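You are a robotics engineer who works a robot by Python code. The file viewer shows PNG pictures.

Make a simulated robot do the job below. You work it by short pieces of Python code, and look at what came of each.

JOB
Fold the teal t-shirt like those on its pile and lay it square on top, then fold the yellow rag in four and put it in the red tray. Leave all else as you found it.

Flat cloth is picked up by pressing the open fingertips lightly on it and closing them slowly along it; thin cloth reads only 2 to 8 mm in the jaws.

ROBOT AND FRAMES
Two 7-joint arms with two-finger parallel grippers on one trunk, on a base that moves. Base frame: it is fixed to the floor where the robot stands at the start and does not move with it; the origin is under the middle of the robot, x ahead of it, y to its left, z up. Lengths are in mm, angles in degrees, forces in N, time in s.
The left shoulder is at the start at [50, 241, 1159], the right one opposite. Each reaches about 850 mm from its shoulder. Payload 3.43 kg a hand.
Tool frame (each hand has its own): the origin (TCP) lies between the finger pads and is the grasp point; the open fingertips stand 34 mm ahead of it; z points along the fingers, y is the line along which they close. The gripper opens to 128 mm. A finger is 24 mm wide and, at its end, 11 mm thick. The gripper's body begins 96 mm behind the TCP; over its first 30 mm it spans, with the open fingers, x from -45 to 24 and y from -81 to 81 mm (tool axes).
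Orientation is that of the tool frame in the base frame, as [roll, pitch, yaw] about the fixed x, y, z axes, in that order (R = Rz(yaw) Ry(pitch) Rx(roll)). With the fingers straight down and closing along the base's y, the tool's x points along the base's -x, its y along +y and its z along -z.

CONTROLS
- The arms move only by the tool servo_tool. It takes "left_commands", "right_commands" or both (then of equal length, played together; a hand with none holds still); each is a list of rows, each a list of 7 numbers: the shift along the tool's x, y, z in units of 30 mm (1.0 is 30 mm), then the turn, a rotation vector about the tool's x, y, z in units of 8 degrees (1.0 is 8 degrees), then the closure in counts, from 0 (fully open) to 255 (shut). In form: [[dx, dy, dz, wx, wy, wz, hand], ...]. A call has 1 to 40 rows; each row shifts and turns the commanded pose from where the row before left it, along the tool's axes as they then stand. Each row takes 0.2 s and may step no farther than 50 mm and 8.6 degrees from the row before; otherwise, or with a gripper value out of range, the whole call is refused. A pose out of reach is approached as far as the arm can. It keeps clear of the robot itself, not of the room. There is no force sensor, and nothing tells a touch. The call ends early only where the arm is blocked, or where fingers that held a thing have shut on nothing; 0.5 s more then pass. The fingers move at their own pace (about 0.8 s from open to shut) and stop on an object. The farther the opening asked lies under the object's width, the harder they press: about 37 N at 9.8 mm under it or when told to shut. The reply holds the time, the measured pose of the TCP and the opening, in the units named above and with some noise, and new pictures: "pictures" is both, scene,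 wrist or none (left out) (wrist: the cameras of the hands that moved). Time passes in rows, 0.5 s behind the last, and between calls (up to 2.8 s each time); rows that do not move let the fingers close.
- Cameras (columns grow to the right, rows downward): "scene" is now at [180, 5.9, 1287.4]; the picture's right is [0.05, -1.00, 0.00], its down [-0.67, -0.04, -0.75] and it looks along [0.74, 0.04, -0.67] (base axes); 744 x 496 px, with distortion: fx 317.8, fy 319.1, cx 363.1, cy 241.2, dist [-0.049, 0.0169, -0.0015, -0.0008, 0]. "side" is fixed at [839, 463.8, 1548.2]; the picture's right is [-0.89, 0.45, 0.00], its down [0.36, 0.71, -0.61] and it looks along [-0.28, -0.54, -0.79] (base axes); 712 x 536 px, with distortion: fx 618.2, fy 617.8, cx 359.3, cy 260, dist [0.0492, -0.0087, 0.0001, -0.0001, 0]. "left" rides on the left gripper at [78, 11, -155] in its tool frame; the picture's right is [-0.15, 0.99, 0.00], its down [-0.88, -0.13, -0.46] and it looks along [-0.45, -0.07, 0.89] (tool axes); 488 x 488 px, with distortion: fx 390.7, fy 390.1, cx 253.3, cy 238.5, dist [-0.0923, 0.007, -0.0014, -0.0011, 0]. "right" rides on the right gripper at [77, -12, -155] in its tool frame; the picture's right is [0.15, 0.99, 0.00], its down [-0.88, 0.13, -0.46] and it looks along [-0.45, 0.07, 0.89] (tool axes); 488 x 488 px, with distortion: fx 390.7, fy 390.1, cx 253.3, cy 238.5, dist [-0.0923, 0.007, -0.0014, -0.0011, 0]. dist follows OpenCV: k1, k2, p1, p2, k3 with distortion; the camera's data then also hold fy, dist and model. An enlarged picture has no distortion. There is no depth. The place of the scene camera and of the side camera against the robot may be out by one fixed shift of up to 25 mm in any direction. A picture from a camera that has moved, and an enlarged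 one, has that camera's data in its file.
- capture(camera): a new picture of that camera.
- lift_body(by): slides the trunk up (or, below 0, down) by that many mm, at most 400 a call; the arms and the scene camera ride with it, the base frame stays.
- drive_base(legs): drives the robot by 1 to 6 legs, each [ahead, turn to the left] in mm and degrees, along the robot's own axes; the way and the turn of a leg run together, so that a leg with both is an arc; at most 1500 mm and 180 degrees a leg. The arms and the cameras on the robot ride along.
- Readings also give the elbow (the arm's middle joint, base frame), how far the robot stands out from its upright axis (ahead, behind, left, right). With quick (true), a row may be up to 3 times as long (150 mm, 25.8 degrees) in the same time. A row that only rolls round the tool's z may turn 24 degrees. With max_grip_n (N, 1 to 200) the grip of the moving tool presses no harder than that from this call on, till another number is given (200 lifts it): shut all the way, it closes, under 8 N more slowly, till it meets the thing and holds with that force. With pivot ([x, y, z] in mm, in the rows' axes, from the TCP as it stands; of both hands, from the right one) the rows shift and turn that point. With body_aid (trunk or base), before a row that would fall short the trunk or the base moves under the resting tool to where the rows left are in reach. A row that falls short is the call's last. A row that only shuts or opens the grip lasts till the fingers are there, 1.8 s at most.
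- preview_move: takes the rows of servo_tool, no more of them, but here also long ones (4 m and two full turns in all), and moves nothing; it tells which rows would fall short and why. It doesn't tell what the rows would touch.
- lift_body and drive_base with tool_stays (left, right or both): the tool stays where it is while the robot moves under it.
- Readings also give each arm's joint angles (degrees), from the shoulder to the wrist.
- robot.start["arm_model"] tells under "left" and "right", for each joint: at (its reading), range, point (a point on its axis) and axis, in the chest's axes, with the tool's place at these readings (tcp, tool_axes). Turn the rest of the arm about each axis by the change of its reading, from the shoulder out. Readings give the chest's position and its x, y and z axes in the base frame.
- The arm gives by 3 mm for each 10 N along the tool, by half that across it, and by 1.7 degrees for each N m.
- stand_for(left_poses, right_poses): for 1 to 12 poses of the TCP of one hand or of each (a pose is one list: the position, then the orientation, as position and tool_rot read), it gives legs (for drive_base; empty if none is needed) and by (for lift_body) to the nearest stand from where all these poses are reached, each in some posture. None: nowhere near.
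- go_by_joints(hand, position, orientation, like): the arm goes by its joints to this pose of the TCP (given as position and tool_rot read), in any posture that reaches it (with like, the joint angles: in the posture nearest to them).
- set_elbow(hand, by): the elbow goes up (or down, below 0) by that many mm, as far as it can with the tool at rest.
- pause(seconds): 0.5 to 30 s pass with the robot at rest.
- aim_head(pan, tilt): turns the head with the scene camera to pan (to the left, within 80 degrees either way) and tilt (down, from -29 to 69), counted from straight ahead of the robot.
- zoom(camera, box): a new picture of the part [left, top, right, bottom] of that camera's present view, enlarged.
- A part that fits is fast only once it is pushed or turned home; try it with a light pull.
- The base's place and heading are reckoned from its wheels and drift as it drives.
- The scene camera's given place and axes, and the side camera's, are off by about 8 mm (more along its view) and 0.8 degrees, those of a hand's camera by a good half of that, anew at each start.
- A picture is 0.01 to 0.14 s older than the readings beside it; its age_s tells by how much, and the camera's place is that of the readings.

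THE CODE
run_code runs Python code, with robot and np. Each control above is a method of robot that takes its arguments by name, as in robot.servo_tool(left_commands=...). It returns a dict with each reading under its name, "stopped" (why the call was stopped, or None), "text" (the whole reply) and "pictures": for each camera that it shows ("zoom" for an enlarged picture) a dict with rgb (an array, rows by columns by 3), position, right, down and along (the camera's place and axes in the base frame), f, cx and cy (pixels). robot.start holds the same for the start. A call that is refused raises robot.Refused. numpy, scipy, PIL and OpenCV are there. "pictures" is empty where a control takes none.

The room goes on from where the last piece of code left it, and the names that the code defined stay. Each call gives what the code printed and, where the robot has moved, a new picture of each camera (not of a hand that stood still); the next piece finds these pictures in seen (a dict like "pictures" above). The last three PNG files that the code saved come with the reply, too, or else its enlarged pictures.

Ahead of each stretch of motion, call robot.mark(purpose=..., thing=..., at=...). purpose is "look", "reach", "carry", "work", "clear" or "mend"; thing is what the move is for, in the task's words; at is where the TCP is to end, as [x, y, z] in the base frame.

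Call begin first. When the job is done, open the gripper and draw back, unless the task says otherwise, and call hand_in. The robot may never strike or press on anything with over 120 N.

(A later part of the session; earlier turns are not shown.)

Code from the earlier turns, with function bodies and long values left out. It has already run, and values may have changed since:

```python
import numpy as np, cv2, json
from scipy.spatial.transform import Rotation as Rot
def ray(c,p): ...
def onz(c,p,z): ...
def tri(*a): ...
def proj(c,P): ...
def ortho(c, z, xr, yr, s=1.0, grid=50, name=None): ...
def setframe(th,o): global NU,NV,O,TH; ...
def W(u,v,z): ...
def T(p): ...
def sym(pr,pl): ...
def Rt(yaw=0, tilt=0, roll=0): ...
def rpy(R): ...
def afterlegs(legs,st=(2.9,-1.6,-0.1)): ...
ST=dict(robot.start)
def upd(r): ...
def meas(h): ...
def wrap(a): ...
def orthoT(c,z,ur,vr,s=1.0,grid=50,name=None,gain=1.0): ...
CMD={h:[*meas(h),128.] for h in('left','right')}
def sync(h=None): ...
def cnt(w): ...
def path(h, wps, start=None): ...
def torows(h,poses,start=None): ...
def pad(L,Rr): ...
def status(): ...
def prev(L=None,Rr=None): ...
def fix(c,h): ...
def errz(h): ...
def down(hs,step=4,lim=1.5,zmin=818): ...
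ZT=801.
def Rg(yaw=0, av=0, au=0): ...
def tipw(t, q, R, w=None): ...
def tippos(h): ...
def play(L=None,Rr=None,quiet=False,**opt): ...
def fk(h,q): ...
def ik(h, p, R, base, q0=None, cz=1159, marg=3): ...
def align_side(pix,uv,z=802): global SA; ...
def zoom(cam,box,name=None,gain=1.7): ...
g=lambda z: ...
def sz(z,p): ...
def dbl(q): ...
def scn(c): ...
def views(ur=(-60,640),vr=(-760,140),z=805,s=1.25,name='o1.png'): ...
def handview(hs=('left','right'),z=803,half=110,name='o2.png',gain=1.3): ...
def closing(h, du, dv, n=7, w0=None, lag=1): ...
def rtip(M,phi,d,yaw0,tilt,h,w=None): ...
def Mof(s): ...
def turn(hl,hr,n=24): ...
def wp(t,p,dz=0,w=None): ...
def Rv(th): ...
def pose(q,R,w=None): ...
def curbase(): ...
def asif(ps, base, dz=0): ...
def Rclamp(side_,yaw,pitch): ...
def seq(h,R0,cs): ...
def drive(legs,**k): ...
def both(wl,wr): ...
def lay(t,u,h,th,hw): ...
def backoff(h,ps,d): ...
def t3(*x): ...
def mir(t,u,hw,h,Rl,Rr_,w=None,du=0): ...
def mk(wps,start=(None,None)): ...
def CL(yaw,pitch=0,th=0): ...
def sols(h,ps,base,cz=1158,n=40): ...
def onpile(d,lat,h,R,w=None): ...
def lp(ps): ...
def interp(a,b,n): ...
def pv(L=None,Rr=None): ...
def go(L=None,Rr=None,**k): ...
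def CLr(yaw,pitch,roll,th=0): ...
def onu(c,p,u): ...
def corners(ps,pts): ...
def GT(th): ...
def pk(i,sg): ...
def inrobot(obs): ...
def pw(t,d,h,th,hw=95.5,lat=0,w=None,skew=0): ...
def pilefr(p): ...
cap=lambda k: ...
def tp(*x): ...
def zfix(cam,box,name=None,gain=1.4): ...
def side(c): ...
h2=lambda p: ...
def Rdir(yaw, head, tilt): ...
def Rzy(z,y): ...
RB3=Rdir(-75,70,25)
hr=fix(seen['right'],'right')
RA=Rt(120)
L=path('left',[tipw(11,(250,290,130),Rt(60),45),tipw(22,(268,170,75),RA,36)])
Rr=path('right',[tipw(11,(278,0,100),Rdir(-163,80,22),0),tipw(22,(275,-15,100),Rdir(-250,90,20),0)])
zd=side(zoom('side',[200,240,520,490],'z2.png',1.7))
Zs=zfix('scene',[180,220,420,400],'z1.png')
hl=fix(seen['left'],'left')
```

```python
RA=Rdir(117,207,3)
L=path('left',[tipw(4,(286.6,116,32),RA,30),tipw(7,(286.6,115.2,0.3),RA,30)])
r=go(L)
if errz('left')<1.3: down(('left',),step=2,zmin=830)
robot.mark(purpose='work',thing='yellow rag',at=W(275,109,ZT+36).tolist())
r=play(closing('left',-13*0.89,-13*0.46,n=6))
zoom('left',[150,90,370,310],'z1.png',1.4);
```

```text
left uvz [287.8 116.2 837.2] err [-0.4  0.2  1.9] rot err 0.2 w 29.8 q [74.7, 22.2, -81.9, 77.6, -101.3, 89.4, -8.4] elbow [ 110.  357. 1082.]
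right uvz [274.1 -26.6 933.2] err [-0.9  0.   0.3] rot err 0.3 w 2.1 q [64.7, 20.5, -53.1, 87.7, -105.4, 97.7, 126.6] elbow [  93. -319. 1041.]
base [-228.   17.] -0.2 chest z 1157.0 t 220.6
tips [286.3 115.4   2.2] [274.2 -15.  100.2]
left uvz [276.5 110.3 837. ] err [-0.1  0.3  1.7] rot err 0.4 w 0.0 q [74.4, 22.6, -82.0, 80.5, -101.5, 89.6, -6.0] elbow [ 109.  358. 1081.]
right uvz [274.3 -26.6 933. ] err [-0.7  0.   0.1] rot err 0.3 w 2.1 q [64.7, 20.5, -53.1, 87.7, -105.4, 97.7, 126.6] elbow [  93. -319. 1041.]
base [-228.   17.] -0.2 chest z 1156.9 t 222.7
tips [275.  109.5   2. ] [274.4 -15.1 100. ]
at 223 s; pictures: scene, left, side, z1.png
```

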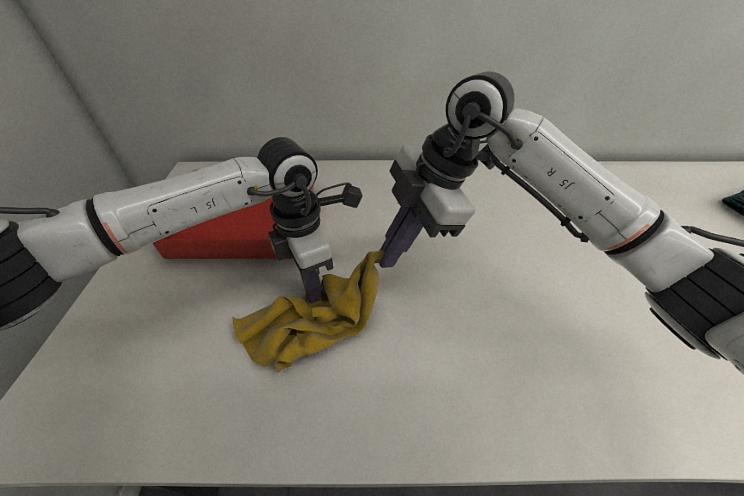

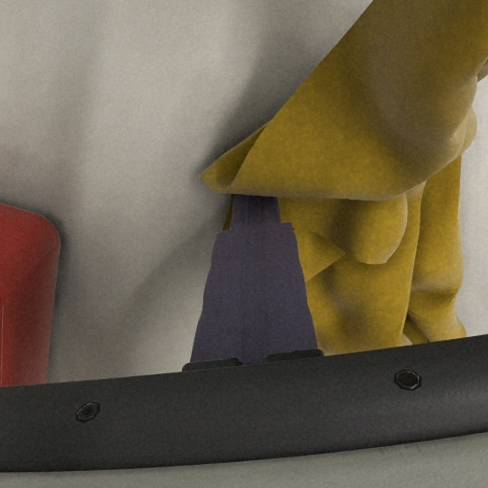

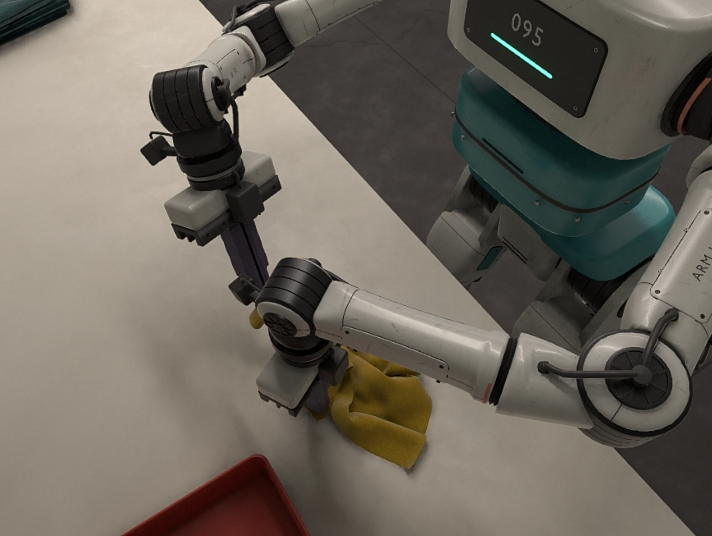

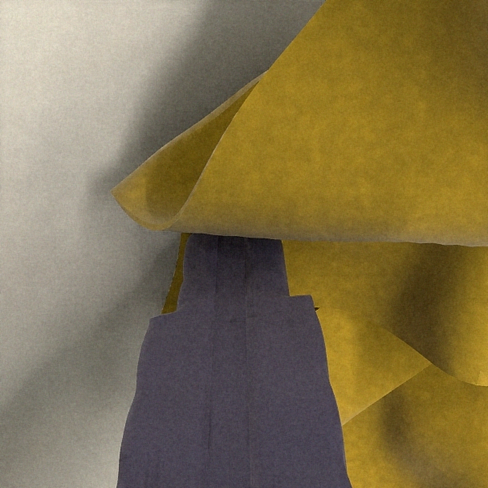

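```python
RA=Rt(117)
L=path('left',[tipw(3,(274,120,22),RA,0),tipw(6,(270,135,52),RA,44)])
robot.mark(purpose='mend',thing='yellow rag',at=L[-1][0].tolist())
r=go(L)
handview(('left',),z=ZT+4,half=90);Zs=zfix('scene',[250,240,400,340],'z1.png')
```

```text
left uvz [269.1 135.3 887.7] err [-0.9  0.3  0.7] rot err 0.3 w 44.0 q [78.7, 28.0, -80.2, 89.2, -100.1, 94.3, -3.0] elbow [ 103.  386. 1105.]
right uvz [274.4 -26.7 932.9] err [-0.6 -0.1 -0. ] rot err 0.3 w 2.1 q [64.7, 20.5, -53.1, 87.7, -105.4, 97.7, 126.6] elbow [  93. -319. 1041.]
base [-228.   17.] -0.2 chest z 1156.9 t 224.3
tips [269.2 135.4  52.7] [274.5 -15.2  99.9]
at 224 s; pictures: scene, left, side, o2.png, z1.png
```

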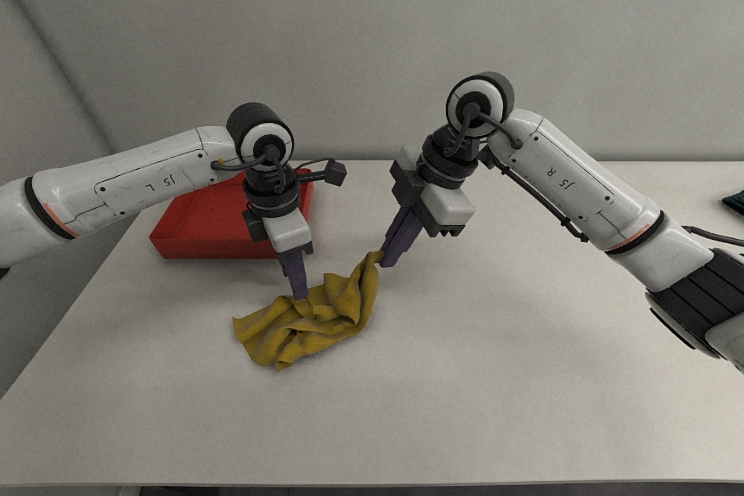

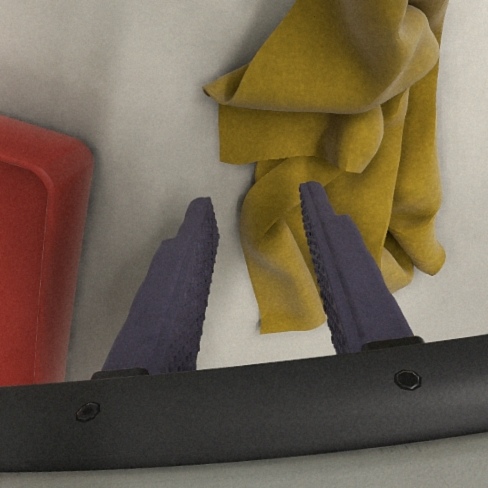

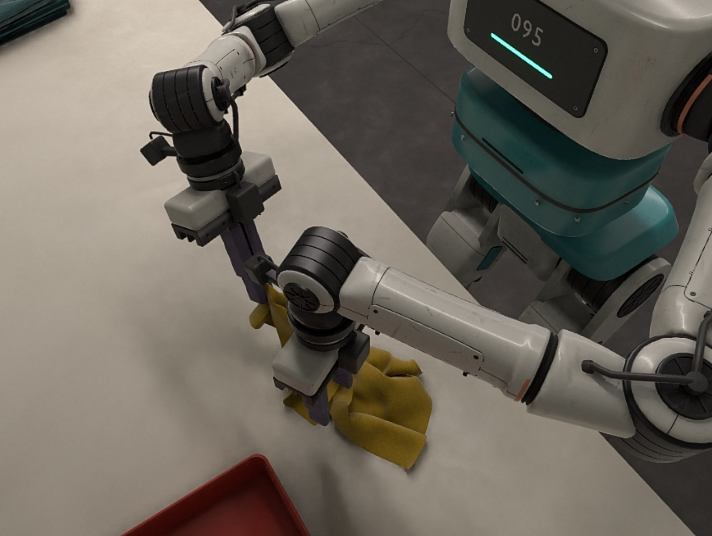

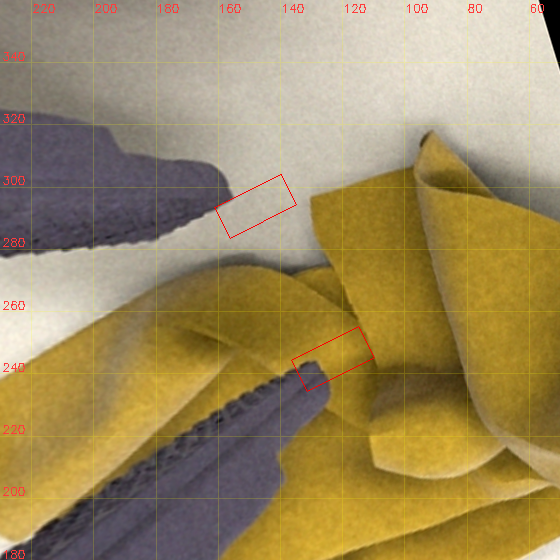

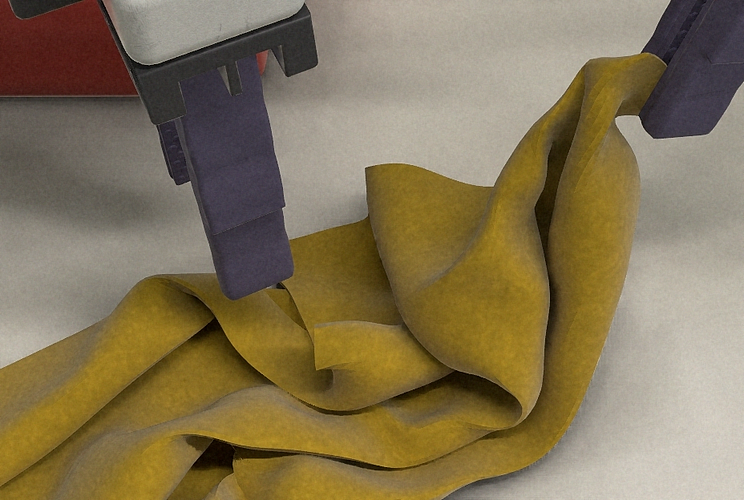

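```python
RW=Rdir(90,-90,40)
L=path('left',[tipw(5,(250,230,110),Rdir(105,-90,18),55),tipw(12,(235,250,150),RW,60)])
Rr=path('right',[tipw(4,(270,5,170),Rdir(-255,90,25),0),tipw(12,(235,50,350),Rdir(-265,90,35),0)])
robot.mark(purpose='work',thing='yellow rag',at=Rr[-1][0].tolist())
r=go(L,Rr)
zd=side(zoom('side',[200,130,520,480],'z2.png',1.7));Zs=zfix('scene',[200,80,480,380],'z1.png')
```

```text
left uvz [234.6 272.3 977.6] err [-0.4  0.4  0.6] rot err 0.2 w 60.0 q [68.4, 66.7, -61.6, 95.1, -62.2, 80.9, -63.9] elbow [ -41.  536. 1114.]
right uvz [ 234.4   30.6 1178.7] err [-0.6  0.1 -0.2] rot err 0.2 w 2.2 q [91.1, 17.0, -49.0, 83.6, -79.9, 98.7, 156.4] elbow [ 122. -301. 1176.]
base [-228.   17.] -0.2 chest z 1156.7 t 227.4
tips [234.7 250.5 150.5] [234.4  50.  349.8]
at 228 s; pictures: scene, right, left, side, z2.png, z1.png
```

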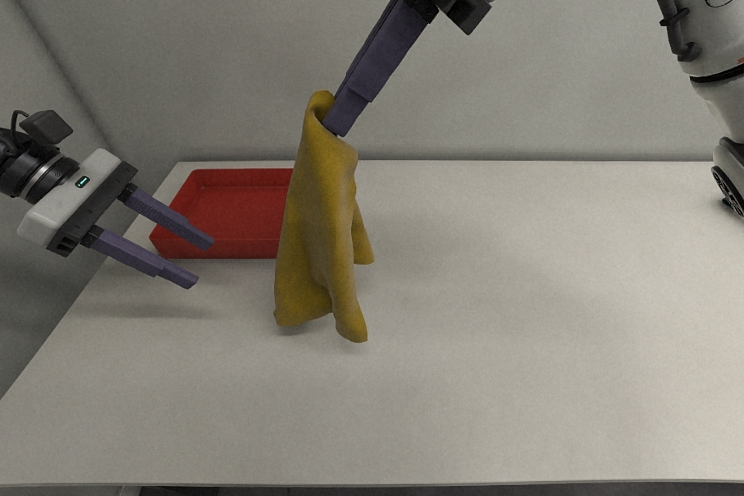

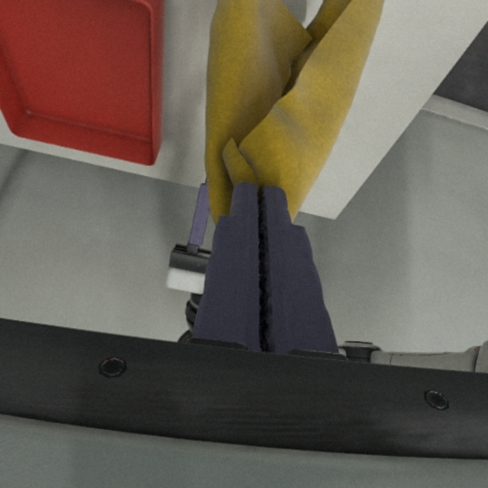

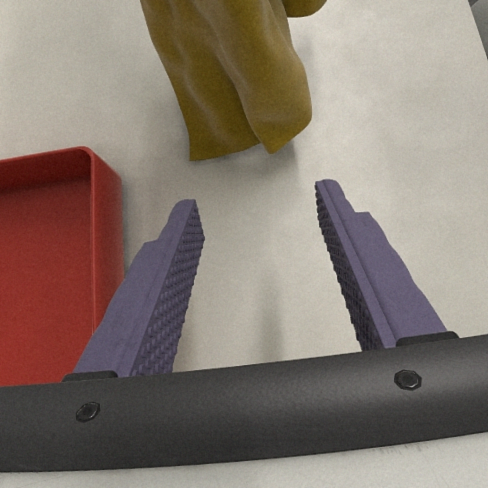

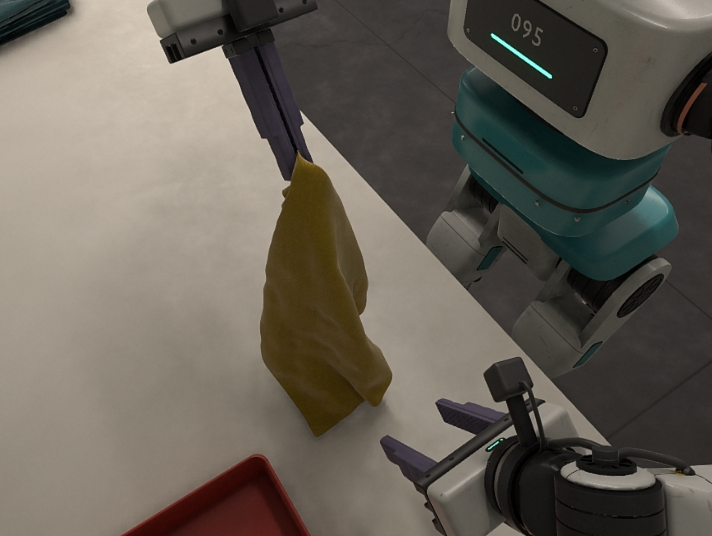

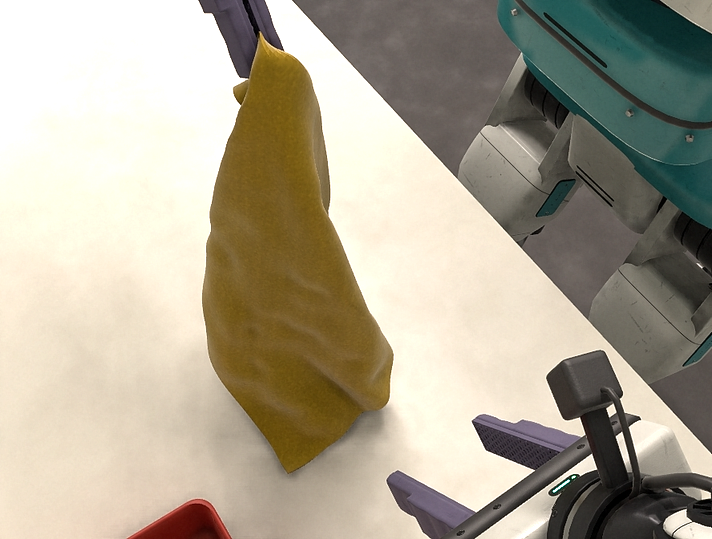

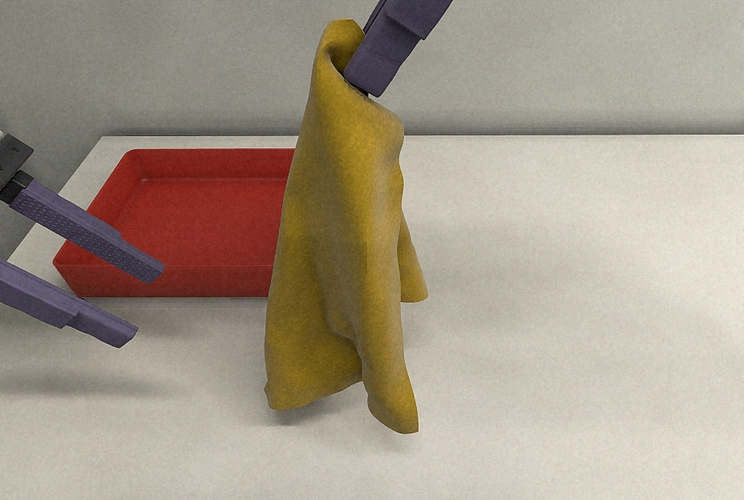

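```python
hl=fix(seen['left'],'left')
print('d',t3((hl,(191,161)),(zd,(290,472))),'near lobe',t3((hl,(272,153)),(zd,(367,411))),t3((hl,(272,153)),(Zs,(272,408))))
Z2=zfix('scene',[310,190,410,355],'z1.png',1.8);Zr=zfix('right',[180,0,400,220],'z2.png',1.5);Zl=zfix('left',[130,0,350,220],'z3.png',1.8)
for p in((427,298),(418,432)):print(p,[T(onz(Zs,p,ZT+h)).round()[:2].tolist() for h in(60,90,120,150)])
```

```text
d (array([298., 155.,  24.]), [0.4, 0.4]) near lobe (array([222., 152.,  25.]), [6.3, 6.3]) (array([217., 156.,   6.]), [9.0, 9.0])
(427, 298) [[309.0, 3.0], [282.0, 4.0], [255.0, 6.0], [229.0, 7.0]]
(418, 432) [[154.0, 15.0], [139.0, 15.0], [123.0, 16.0], [107.0, 17.0]]
at 232 s; pictures: z1.png, z2.png, z3.png
```

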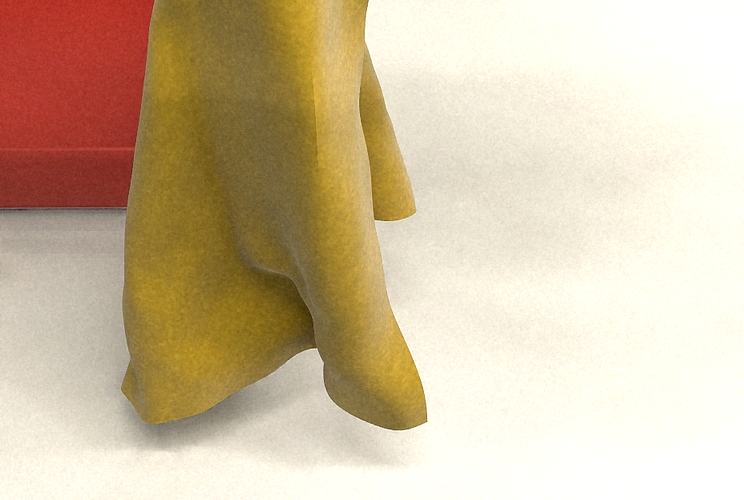

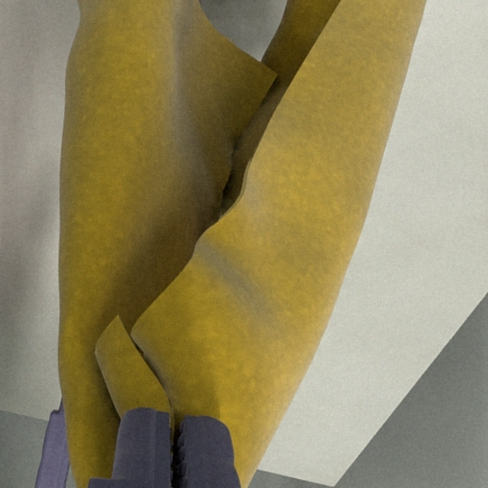

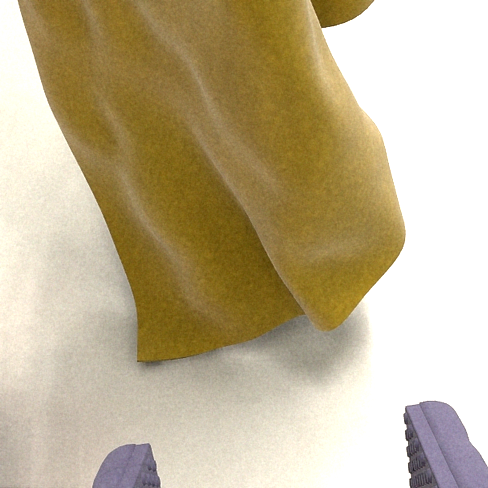

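```python
p,R,w=CMD['right'];n=14
Rr=[(p,R@Rot.from_euler('z',-185*(0.5*x+0.5*(3*x*x-2*x**3)),degrees=True).as_matrix(),0) for x in np.arange(1,n+1)/n]
robot.mark(purpose='work',thing='yellow rag',at=p.tolist())
r=go(None,Rr)
zd=side(zoom('side',[200,130,520,480],'z2.png',1.7));Zs=zfix('scene',[200,80,480,380],'z1.png');Zl=zfix('left',[80,0,400,320],'z3.png',1.5)
```

```text
left uvz [234.5 272.2 977.7] err [-0.5  0.3  0.7] rot err 0.3 w 60.0 q [68.6, 66.6, -61.5, 95.1, -62.1, 81.1, -63.7] elbow [ -41.  536. 1113.]
right uvz [ 234.8   30.7 1178.2] err [-0.2  0.2 -0.7] rot err 0.4 w 2.1 q [90.8, 16.4, -48.0, 83.5, -80.9, 99.6, -28.7] elbow [ 122. -298. 1173.]
base [-228.   17.] -0.2 chest z 1155.1 t 234.8
tips [234.6 250.5 150.5] [234.8  50.  349.2]
at 236 s; pictures: scene, right, side, z2.png, z1.png, z3.png
```

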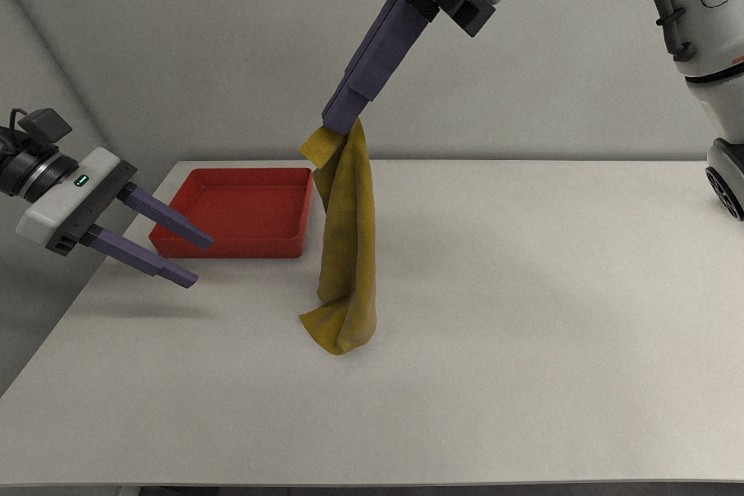

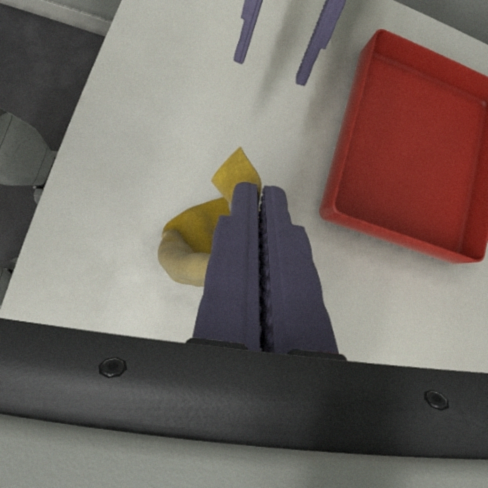

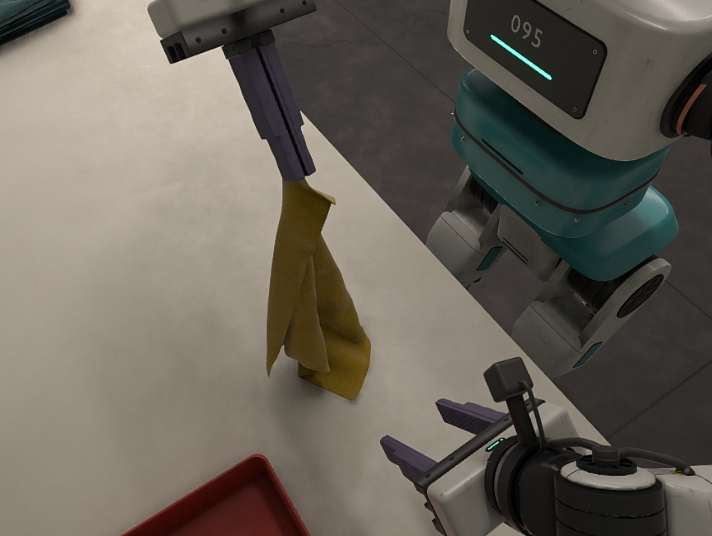

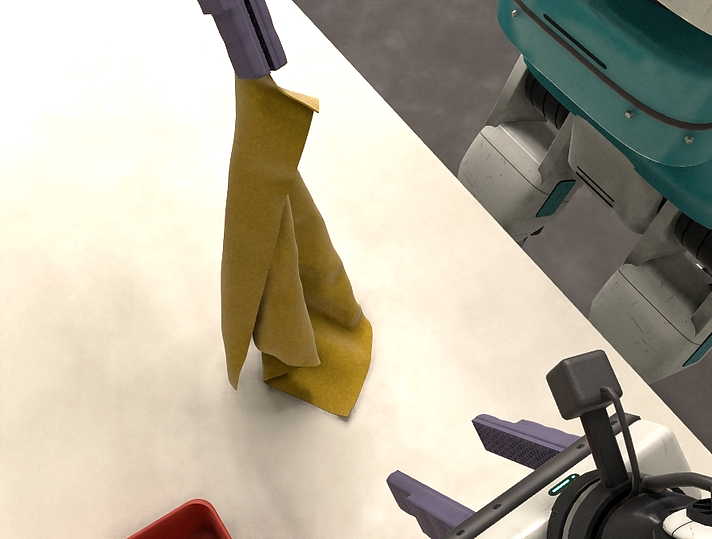

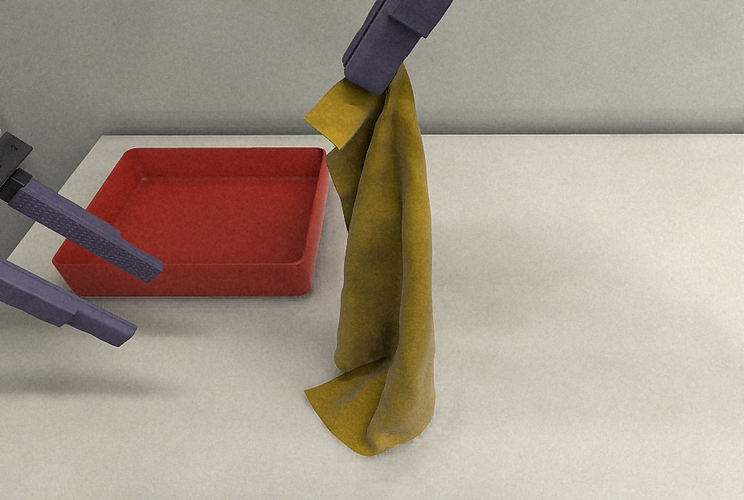

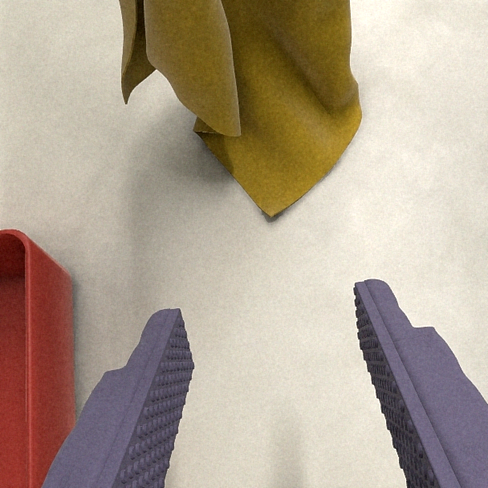

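```python
print(t3((zd,(235,389)),(Zl,(126,104))))
print(t3((zd,(318,365)),(Zl,(240,135)),(Zs,(337,365))))
print(t3((zd,(347,417)),(Zl,(271,217)),(Zs,(305,391))))
status()
from PIL import Image
Image.fromarray(zd['rgb']).save('a1.png');Image.fromarray(Zl['rgb']).save('a2.png');Image.fromarray(Zs['rgb']).save('a3.png')
```

```text
(array([307.,  93.,  80.]), [3.6, 3.6])
(array([240.,  95.,  41.]), [4.6, 7.6, 3.5])
(array([232., 131.,   2.]), [2.3, 4.0, 1.9])
left uvz [234.5 272.2 977.7] err [-0.5  0.3  0.7] rot err 0.3 w 60.0 q [68.6, 66.6, -61.5, 95.1, -62.1, 81.1, -63.7] elbow [ -41.  536. 1113.]
right uvz [ 234.8   30.7 1178.2] err [-0.2  0.2 -0.7] rot err 0.4 w 2.1 q [90.8, 16.4, -48.0, 83.5, -80.9, 99.6, -28.7] elbow [ 122. -298. 1173.]
base [-228.   17.] -0.2 chest z 1155.1 t 234.8
at 236 s; pictures: a1.png, a2.png, a3.png
```

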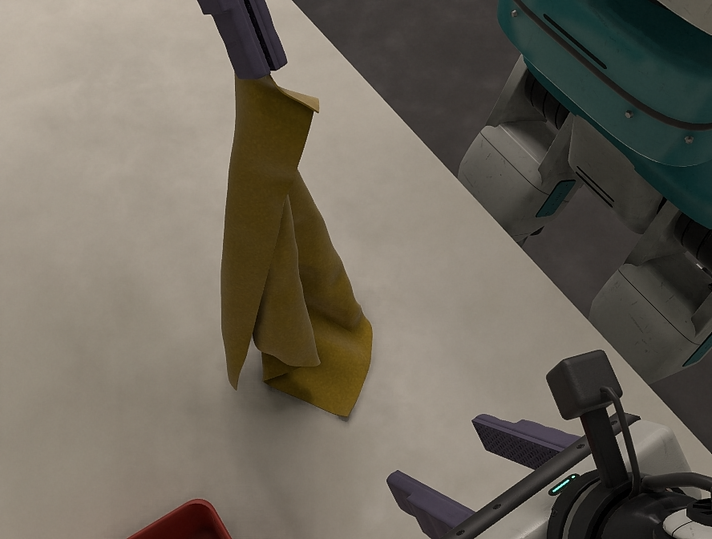

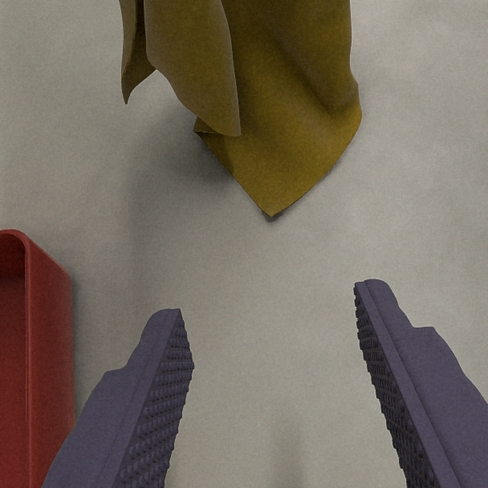

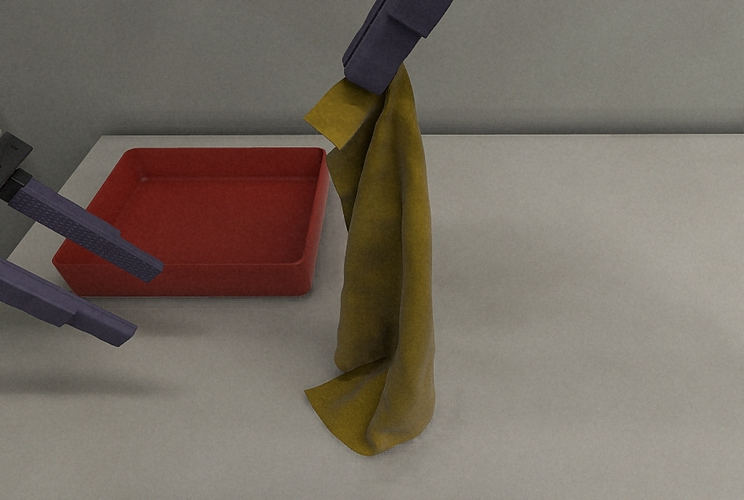

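```python
sd=side(cap('side'))
print(proj(sd,W(235,50,ZT+350)),proj(sd,W(307,93,ZT+80)),proj(sd,W(240,95,ZT+41)))
p=np.array(proj(sd,W(235,50,ZT+320))).ravel()
z1=side(zoom('side',[int(p[0]-60),int(p[1]-45),int(p[0]+60),int(p[1]+45)],'a1.png',2.2))
p=np.array(proj(sd,W(255,80,ZT+100))).ravel()
z2=side(zoom('side',[int(p[0]-80),int(p[1]-60),int(p[0]+80),int(p[1]+60)],'a2.png',2.2))
cr=fix(cap('right'),'right')
Image.fromarray(np.clip(cr['rgb']*1.6,0,255).astype('uint8')).resize((976,976)).save('a3.png')
```

```text
[[298.51942685 168.73394097]] [[281.30349624 379.01615913]] [[331.73317054 367.77568331]]
at 236 s; pictures: a1.png, a2.png, a3.png
```

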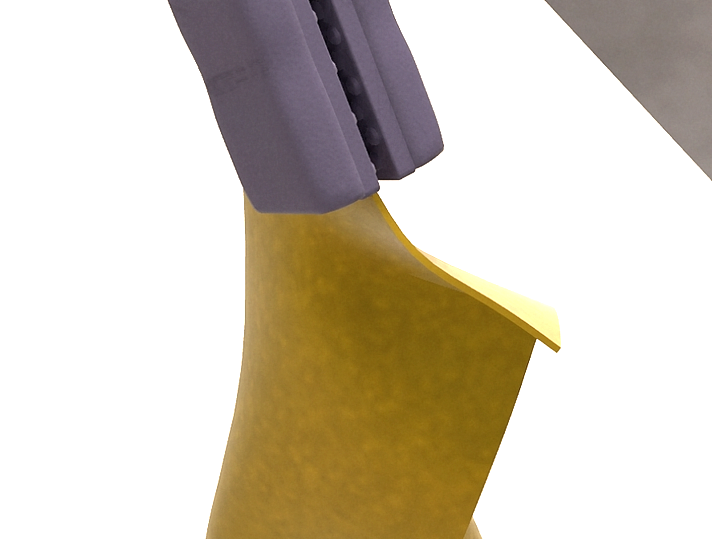

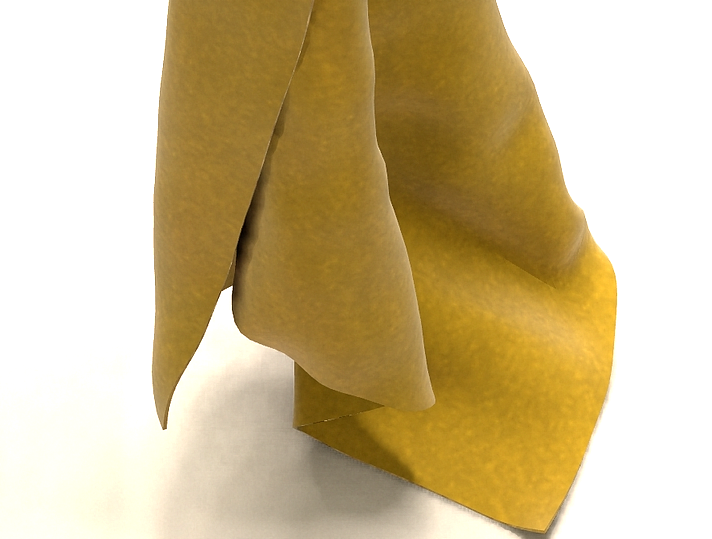

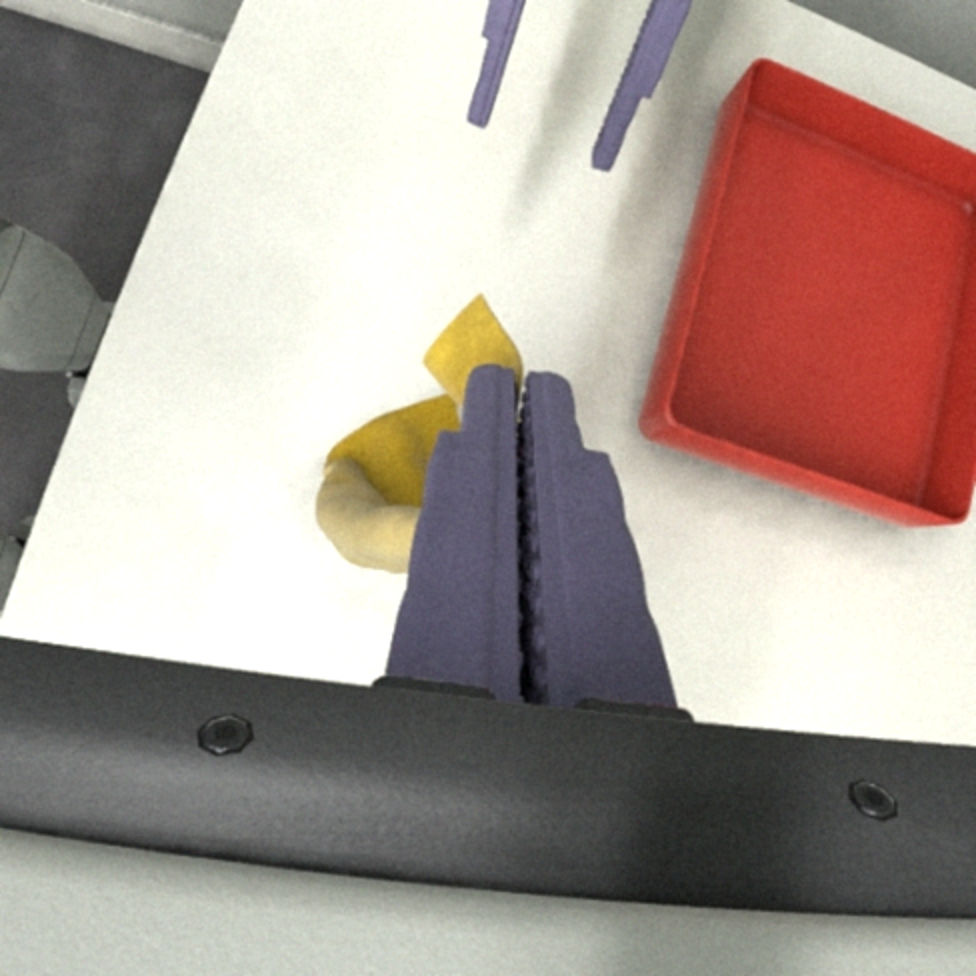

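```python
cl=fix(cap('left'),'left')
p=np.array(proj(cl,W(307,93,ZT+80))).ravel(); print(p)
zl2=zfix('left',[int(p[0]-50),max(0,int(p[1]-110)),int(p[0]+90),max(0,int(p[1]-110))+140],'a1.png',2.0)
p=np.array(proj(sd,W(300,90,ZT+110))).ravel()
z3=side(zoom('side',[int(p[0]-60),int(p[1]-45),int(p[0]+60),int(p[1]+45)],'a2.png',1.6))
print(T(zl2['position']),T(z3['position']))
print(t3((zd,(318,100)),(Zs,(305,119))), t3((zd,(316,112)),(Zs,(305,119))),t3((zd,(316,112)),(Zs,(340,150))))
print(t3((cr,(482/2,294/2)),(Zs,(305,119))),t3((cr,(424/2,360/2)),(Zs,(340,150))))
```

```text
[157.91924459  66.42826128]
[ 222.93352048  311.86390019 1146.7       ] [ 411.55387045  422.05708534 1548.2       ]
(array([212.,  80., 326.]), [3.1, 3.1]) (array([217.,  82., 322.]), [1.3, 1.3]) (array([209.,  65., 304.]), [1.3, 1.3])
(array([220.,  86., 320.]), [2.2, 2.2]) (array([209.,  65., 305.]), [1.9, 1.9])
at 236 s; pictures: a1.png, a2.png
```

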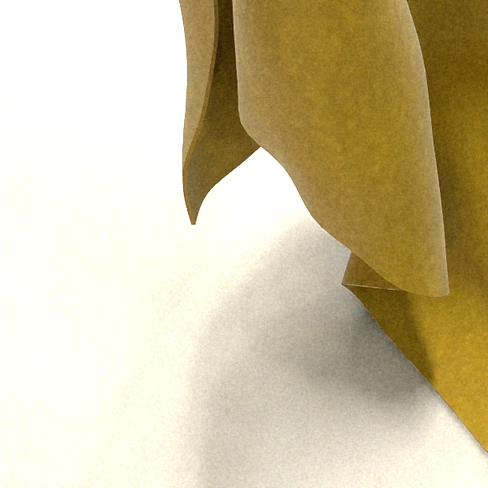

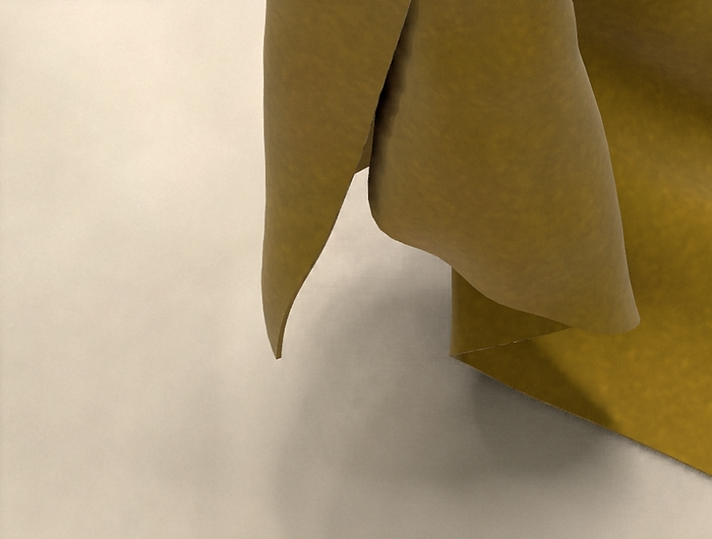

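```python
def dens(P,n=60):
    P=np.array(P,float); s=np.r_[0,np.cumsum(np.linalg.norm(np.diff(P,axis=0),axis=1))]
    t=np.linspace(0,s[-1],n); return np.c_[np.interp(t,s,P[:,0]),np.interp(t,s,P[:,1])]
print('tip',t3((zl2,(194,224)),(z3,(279,358))))
E=dens([(279,358),(283,330),(295,295),(322,250),(354,175),(378,100),(410,0)],80)
for p in [(187,200),(185,170),(195,140),(207,100),(213,50),(217,5)]:
    r=[t3((zl2,p),(z3,tuple(e))) for e in E]
    rr=np.array([x[1][0] for x in r])
    k=np.argsort(abs(rr-3.3))[:3]; k0=np.argmin(rr)
    print(p,r[k0],E[k0].round(),[ (r[i][0],E[i].round()) for i in k[:2]])
print('cd',t3((zl2,(260,148)),(z3,(370,167))))
```

```text
tip (array([313.,  68.,  53.]), [1.0, 1.0])
(187, 200) (array([311.,  69.,  64.]), [0.0, 0.0]) [285. 325.] [(array([308.,  69.,  69.]), array([296., 293.])), (array([313.,  70.,  62.]), array([279., 358.]))]
(185, 170) (array([307.,  70.,  76.]), [0.0, 0.0]) [296. 293.] [(array([310.,  70.,  72.]), array([285., 325.])), (array([304.,  72.,  82.]), array([314., 264.]))]
(195, 140) (array([302.,  70.,  85.]), [0.2, 0.2]) [316. 260.] [(array([305.,  68.,  79.]), array([299., 289.])), (array([298.,  71.,  90.]), array([333., 225.]))]
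(207, 100) (array([295.,  68.,  95.]), [0.2, 0.2]) [339. 211.] [(array([292.,  69.,  99.]), array([352., 180.])), (array([297.,  68.,  91.]), array([325., 242.]))]
(213, 50) (array([289.,  68., 108.]), [0.2, 0.2]) [357. 166.] [(array([287.,  67., 111.]), array([367., 134.])), (array([292.,  69., 105.]), array([344., 198.]))]
(217, 5) (array([284.,  67., 119.]), [0.1, 0.1]) [370. 125.] [(array([282.,  66., 121.]), array([380.,  92.])), (array([287.,  69., 117.]), array([360., 157.]))]
cd (array([285.,  58.,  74.]), [6.9, 6.9])
at 236 s; pictures: none, as the robot has not moved
```

```python
for n,c in [('zd',zd),('z3',z3),('Zl',Zl),('zl2',zl2),('sd',sd),('cl',cl)]:
    print(n,T(c['position']).round(1),np.round(c['along'],3),round(float(c['f']),1),c['cx'],c['cy'],c['rgb'].shape)
for n,c,p in [('zd',zd,(235,389)),('z3',z3,(279,358)),('Zl',Zl,(126,104)),('zl2',zl2,(194,224))]:
    print(n,T(onz(c,p,ZT+60)).round(1),T(onz(c,p,ZT+80)).round(1))
import cv2
def marks(c,pts,name,gain=1.5):
    im=np.clip(c['rgb']*gain,0,255).astype('uint8').copy()
    for P in pts:
        p=np.array(proj(c,P)).ravel(); cv2.circle(im,(int(round(p[0])),int(round(p[1]))),3,(255,0,0),-1)
    Image.fromarray(im).save(name)
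def tipcorners(h):
    m=meas(h); return m
print(meas('left'))
print(ST['left'] if isinstance(ST,dict) and 'left' in ST else type(ST))
```

```text
zd [ 411.6  422.1 1548.2] [-0.265 -0.546 -0.795] 955.5 354.9 200.6 (539, 712, 3)
z3 [ 411.6  422.1 1548.2] [-0.265 -0.546 -0.795] 3680.6 814.8 -336.6 (539, 712, 3)
Zl [ 222.9  311.9 1146.7] [ 0.094 -0.212 -0.973] 565.3 272.981341182493 372.11100588686975 (488, 488, 3)
zl2 [ 222.9  311.9 1146.7] [ 0.094 -0.212 -0.973] 1260.5 520.6575633478373 822.1181725108779 (488, 488, 3)
sd [ 411.6  422.1 1548.2] [-0.265 -0.546 -0.795] 618.2 359.3 260.0 (536, 712, 3)
cl [ 222.9  311.9 1146.7] [ 0.094 -0.212 -0.973] 390.7 259.3 243.0 (488, 488, 3)
zd [305.7  86.9 861. ] [308.7  96.7 881. ]
z3 [315.   72.5 861. ] [317.8  82.6 881. ]
Zl [311.1  72.6 861. ] [305.   89.4 881. ]
zl2 [310.8  72.6 861. ] [304.7  89.4 881. ]
(array([632.6, 276.1, 977.7]), array([[ 0.09776345, -0.99175127,  0.08289584],
       [-0.76316314, -0.12817024, -0.63336751],
       [ 0.63876782, -0.00134285, -0.76939838]]))
<class 'dict'>
at 236 s; pictures: none, as the robot has not moved
```

```python
zz=side(zoom('side',[180,120,520,460],None))
pts=[W(235,50,ZT+350),W(313,68,ZT+53),W(307,93,ZT+80),W(232,131,ZT+2)]
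p,R=meas('left')
for sy in (-30,30):
    for sx in (-12,12): pts.append(p+R@np.array([sx,sy,34]))
marks(zz,pts,'a1.png',1.3)
marks(zd,pts,'a2.png',1.3)
marks(sd,pts,'a3.png',1.3)
```

```text
at 236 s; pictures: a1.png, a2.png, a3.png
```

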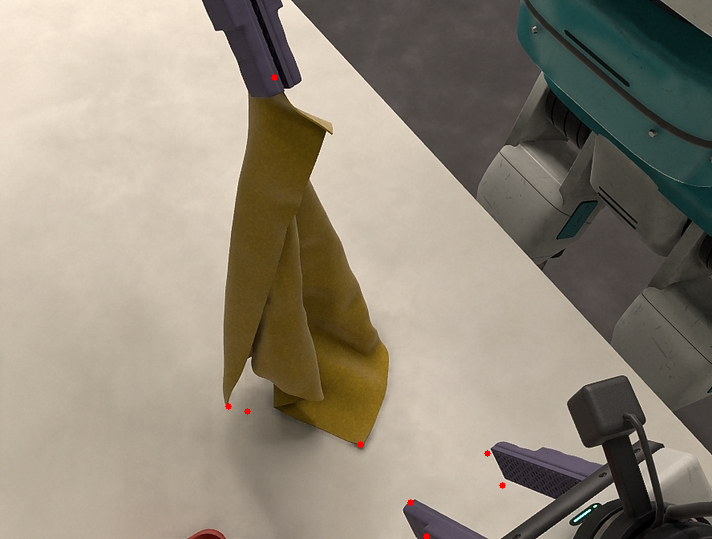

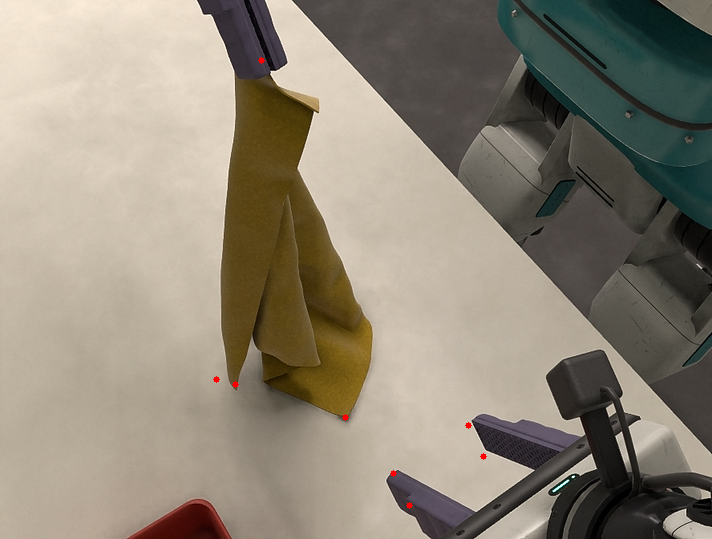

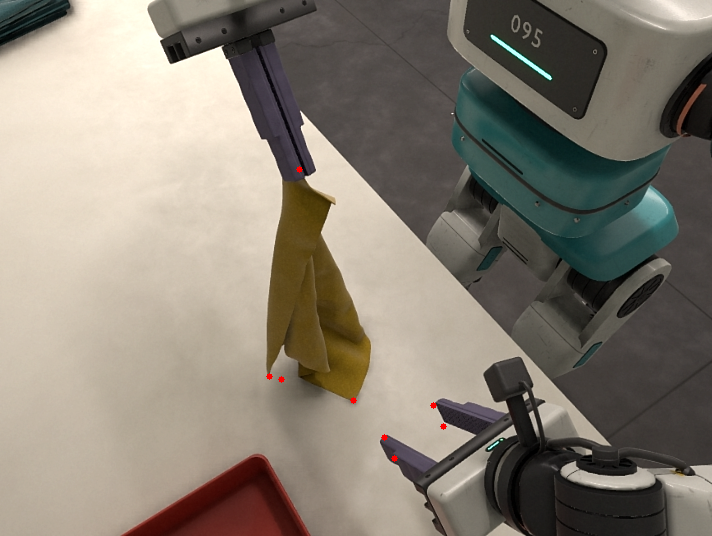

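```python
import datetime; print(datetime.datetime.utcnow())
print(tipw(3,(315,120,105),Rdir(90,-90,60),40))
RG=Rdir(90,-90,60); print(RG.round(2))
L=path('left',[tipw(6,(314,112,104),RG,42)])
print(np.round(L,2)); print(pv(L,None))
```

```text
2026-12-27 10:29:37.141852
(3, (np.float64(315.0000000000001), np.float64(149.44486372867092), np.float64(923.0)), array([[ 6.30741866e-02, -9.92011385e-01,  1.09247696e-01],
       [-4.96005692e-01, -1.26148373e-01, -8.59107060e-01],
       [ 8.66025404e-01, -4.07948295e-17, -5.00000000e-01]]), 40)
[[ 0.06 -0.99  0.11]
 [-0.5  -0.13 -0.86]
 [ 0.87 -0.   -0.5 ]]
Traceback (most recent call last):
  File "code104", line 5, in <module>
    print(np.round(L,2)); print(pv(L,None))
          ~~~~~~~~^^^^^
ValueError: setting an array element with a sequence. The requested array has an inhomogeneous shape after 2 dimensions. The detected shape was (6, 3) + inhomogeneous part.
at 236 s; pictures: none, as the robot has not moved
```

```python
print(pv(L,None))
print(curbase())
def chk(h,q,R,base=None,cz=1156,q0=None):
    w=tipw(1,q,R); p=W(*w[1])
    return ik(h,p,R,base if base is not None else curbase(),q0=q0,cz=cz)
print(chk('left',(314,46,66),RG))
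print(ST['left'].keys() if isinstance(ST['left'],dict) else ST['left'])
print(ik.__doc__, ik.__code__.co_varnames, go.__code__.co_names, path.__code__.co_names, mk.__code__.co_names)
print(Rt(0,0).round(2),Rt(0,45).round(2),Rdir(0,0,45).round(2),Rdir(-80,90,35).round(2),sep='\n')
```

```text
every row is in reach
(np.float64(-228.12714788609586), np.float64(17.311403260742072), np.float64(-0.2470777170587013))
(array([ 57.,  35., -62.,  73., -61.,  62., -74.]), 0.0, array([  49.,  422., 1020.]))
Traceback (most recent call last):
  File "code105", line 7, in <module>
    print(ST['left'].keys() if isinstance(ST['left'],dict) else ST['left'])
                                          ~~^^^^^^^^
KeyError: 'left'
at 236 s; pictures: scene, side
```

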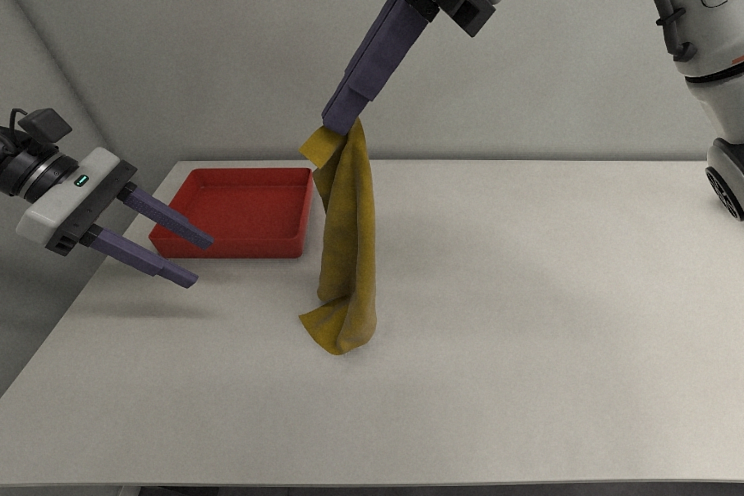

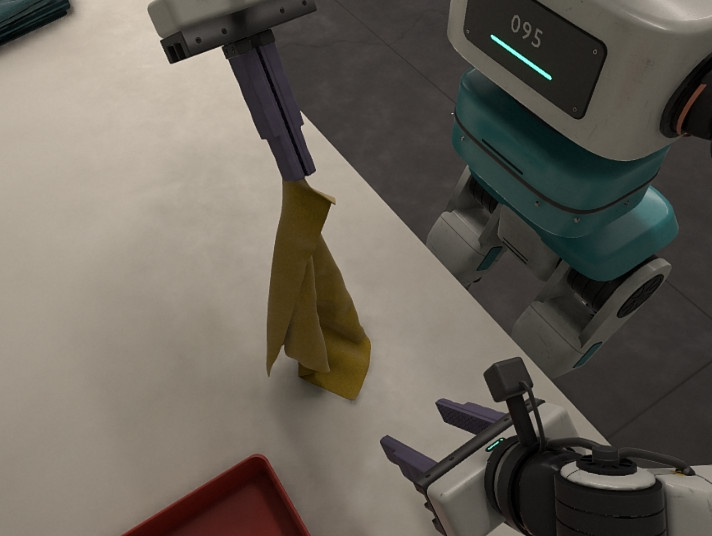

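```python
robot.mark(purpose='reach',thing='yellow rag',at=list(map(float,W(314,75,ZT+83))))
go(L,None)
cl2=fix(cap('left'),'left')
p=np.array(proj(cl2,W(313,68,ZT+53))).ravel(); print(p)
zl3=zfix('left',[int(p[0]-90),int(p[1]-90),int(p[0]+90),int(p[1]+90)],'a1.png',1.7)
p=np.array(proj(sd,W(305,85,ZT+85))).ravel()
z4=side(zoom('side',[int(p[0]-60),int(p[1]-45),int(p[0]+60),int(p[1]+45)],'a2.png',1.5))
```

```text
left uvz [313.6 141.4 922.3] err [-0.4 -0.1  0.3] rot err 0.2 w 42.0 q [59.3, 43.3, -60.1, 74.5, -56.2, 68.9, -75.4] elbow [  35.  458. 1042.]
right uvz [ 234.5   30.9 1178.2] err [-0.5  0.4 -0.7] rot err 0.3 w 2.1 q [90.8, 16.4, -48.0, 83.5, -80.8, 99.6, -28.5] elbow [ 122. -298. 1173.]
base [-228.   17.] -0.2 chest z 1155.1 t 237.6
tips [313.6 112.  104.2] [234.5  50.2 349.2]
[264.20224472 205.3230174 ]
at 238 s; pictures: scene, left, side, a1.png, a2.png
```

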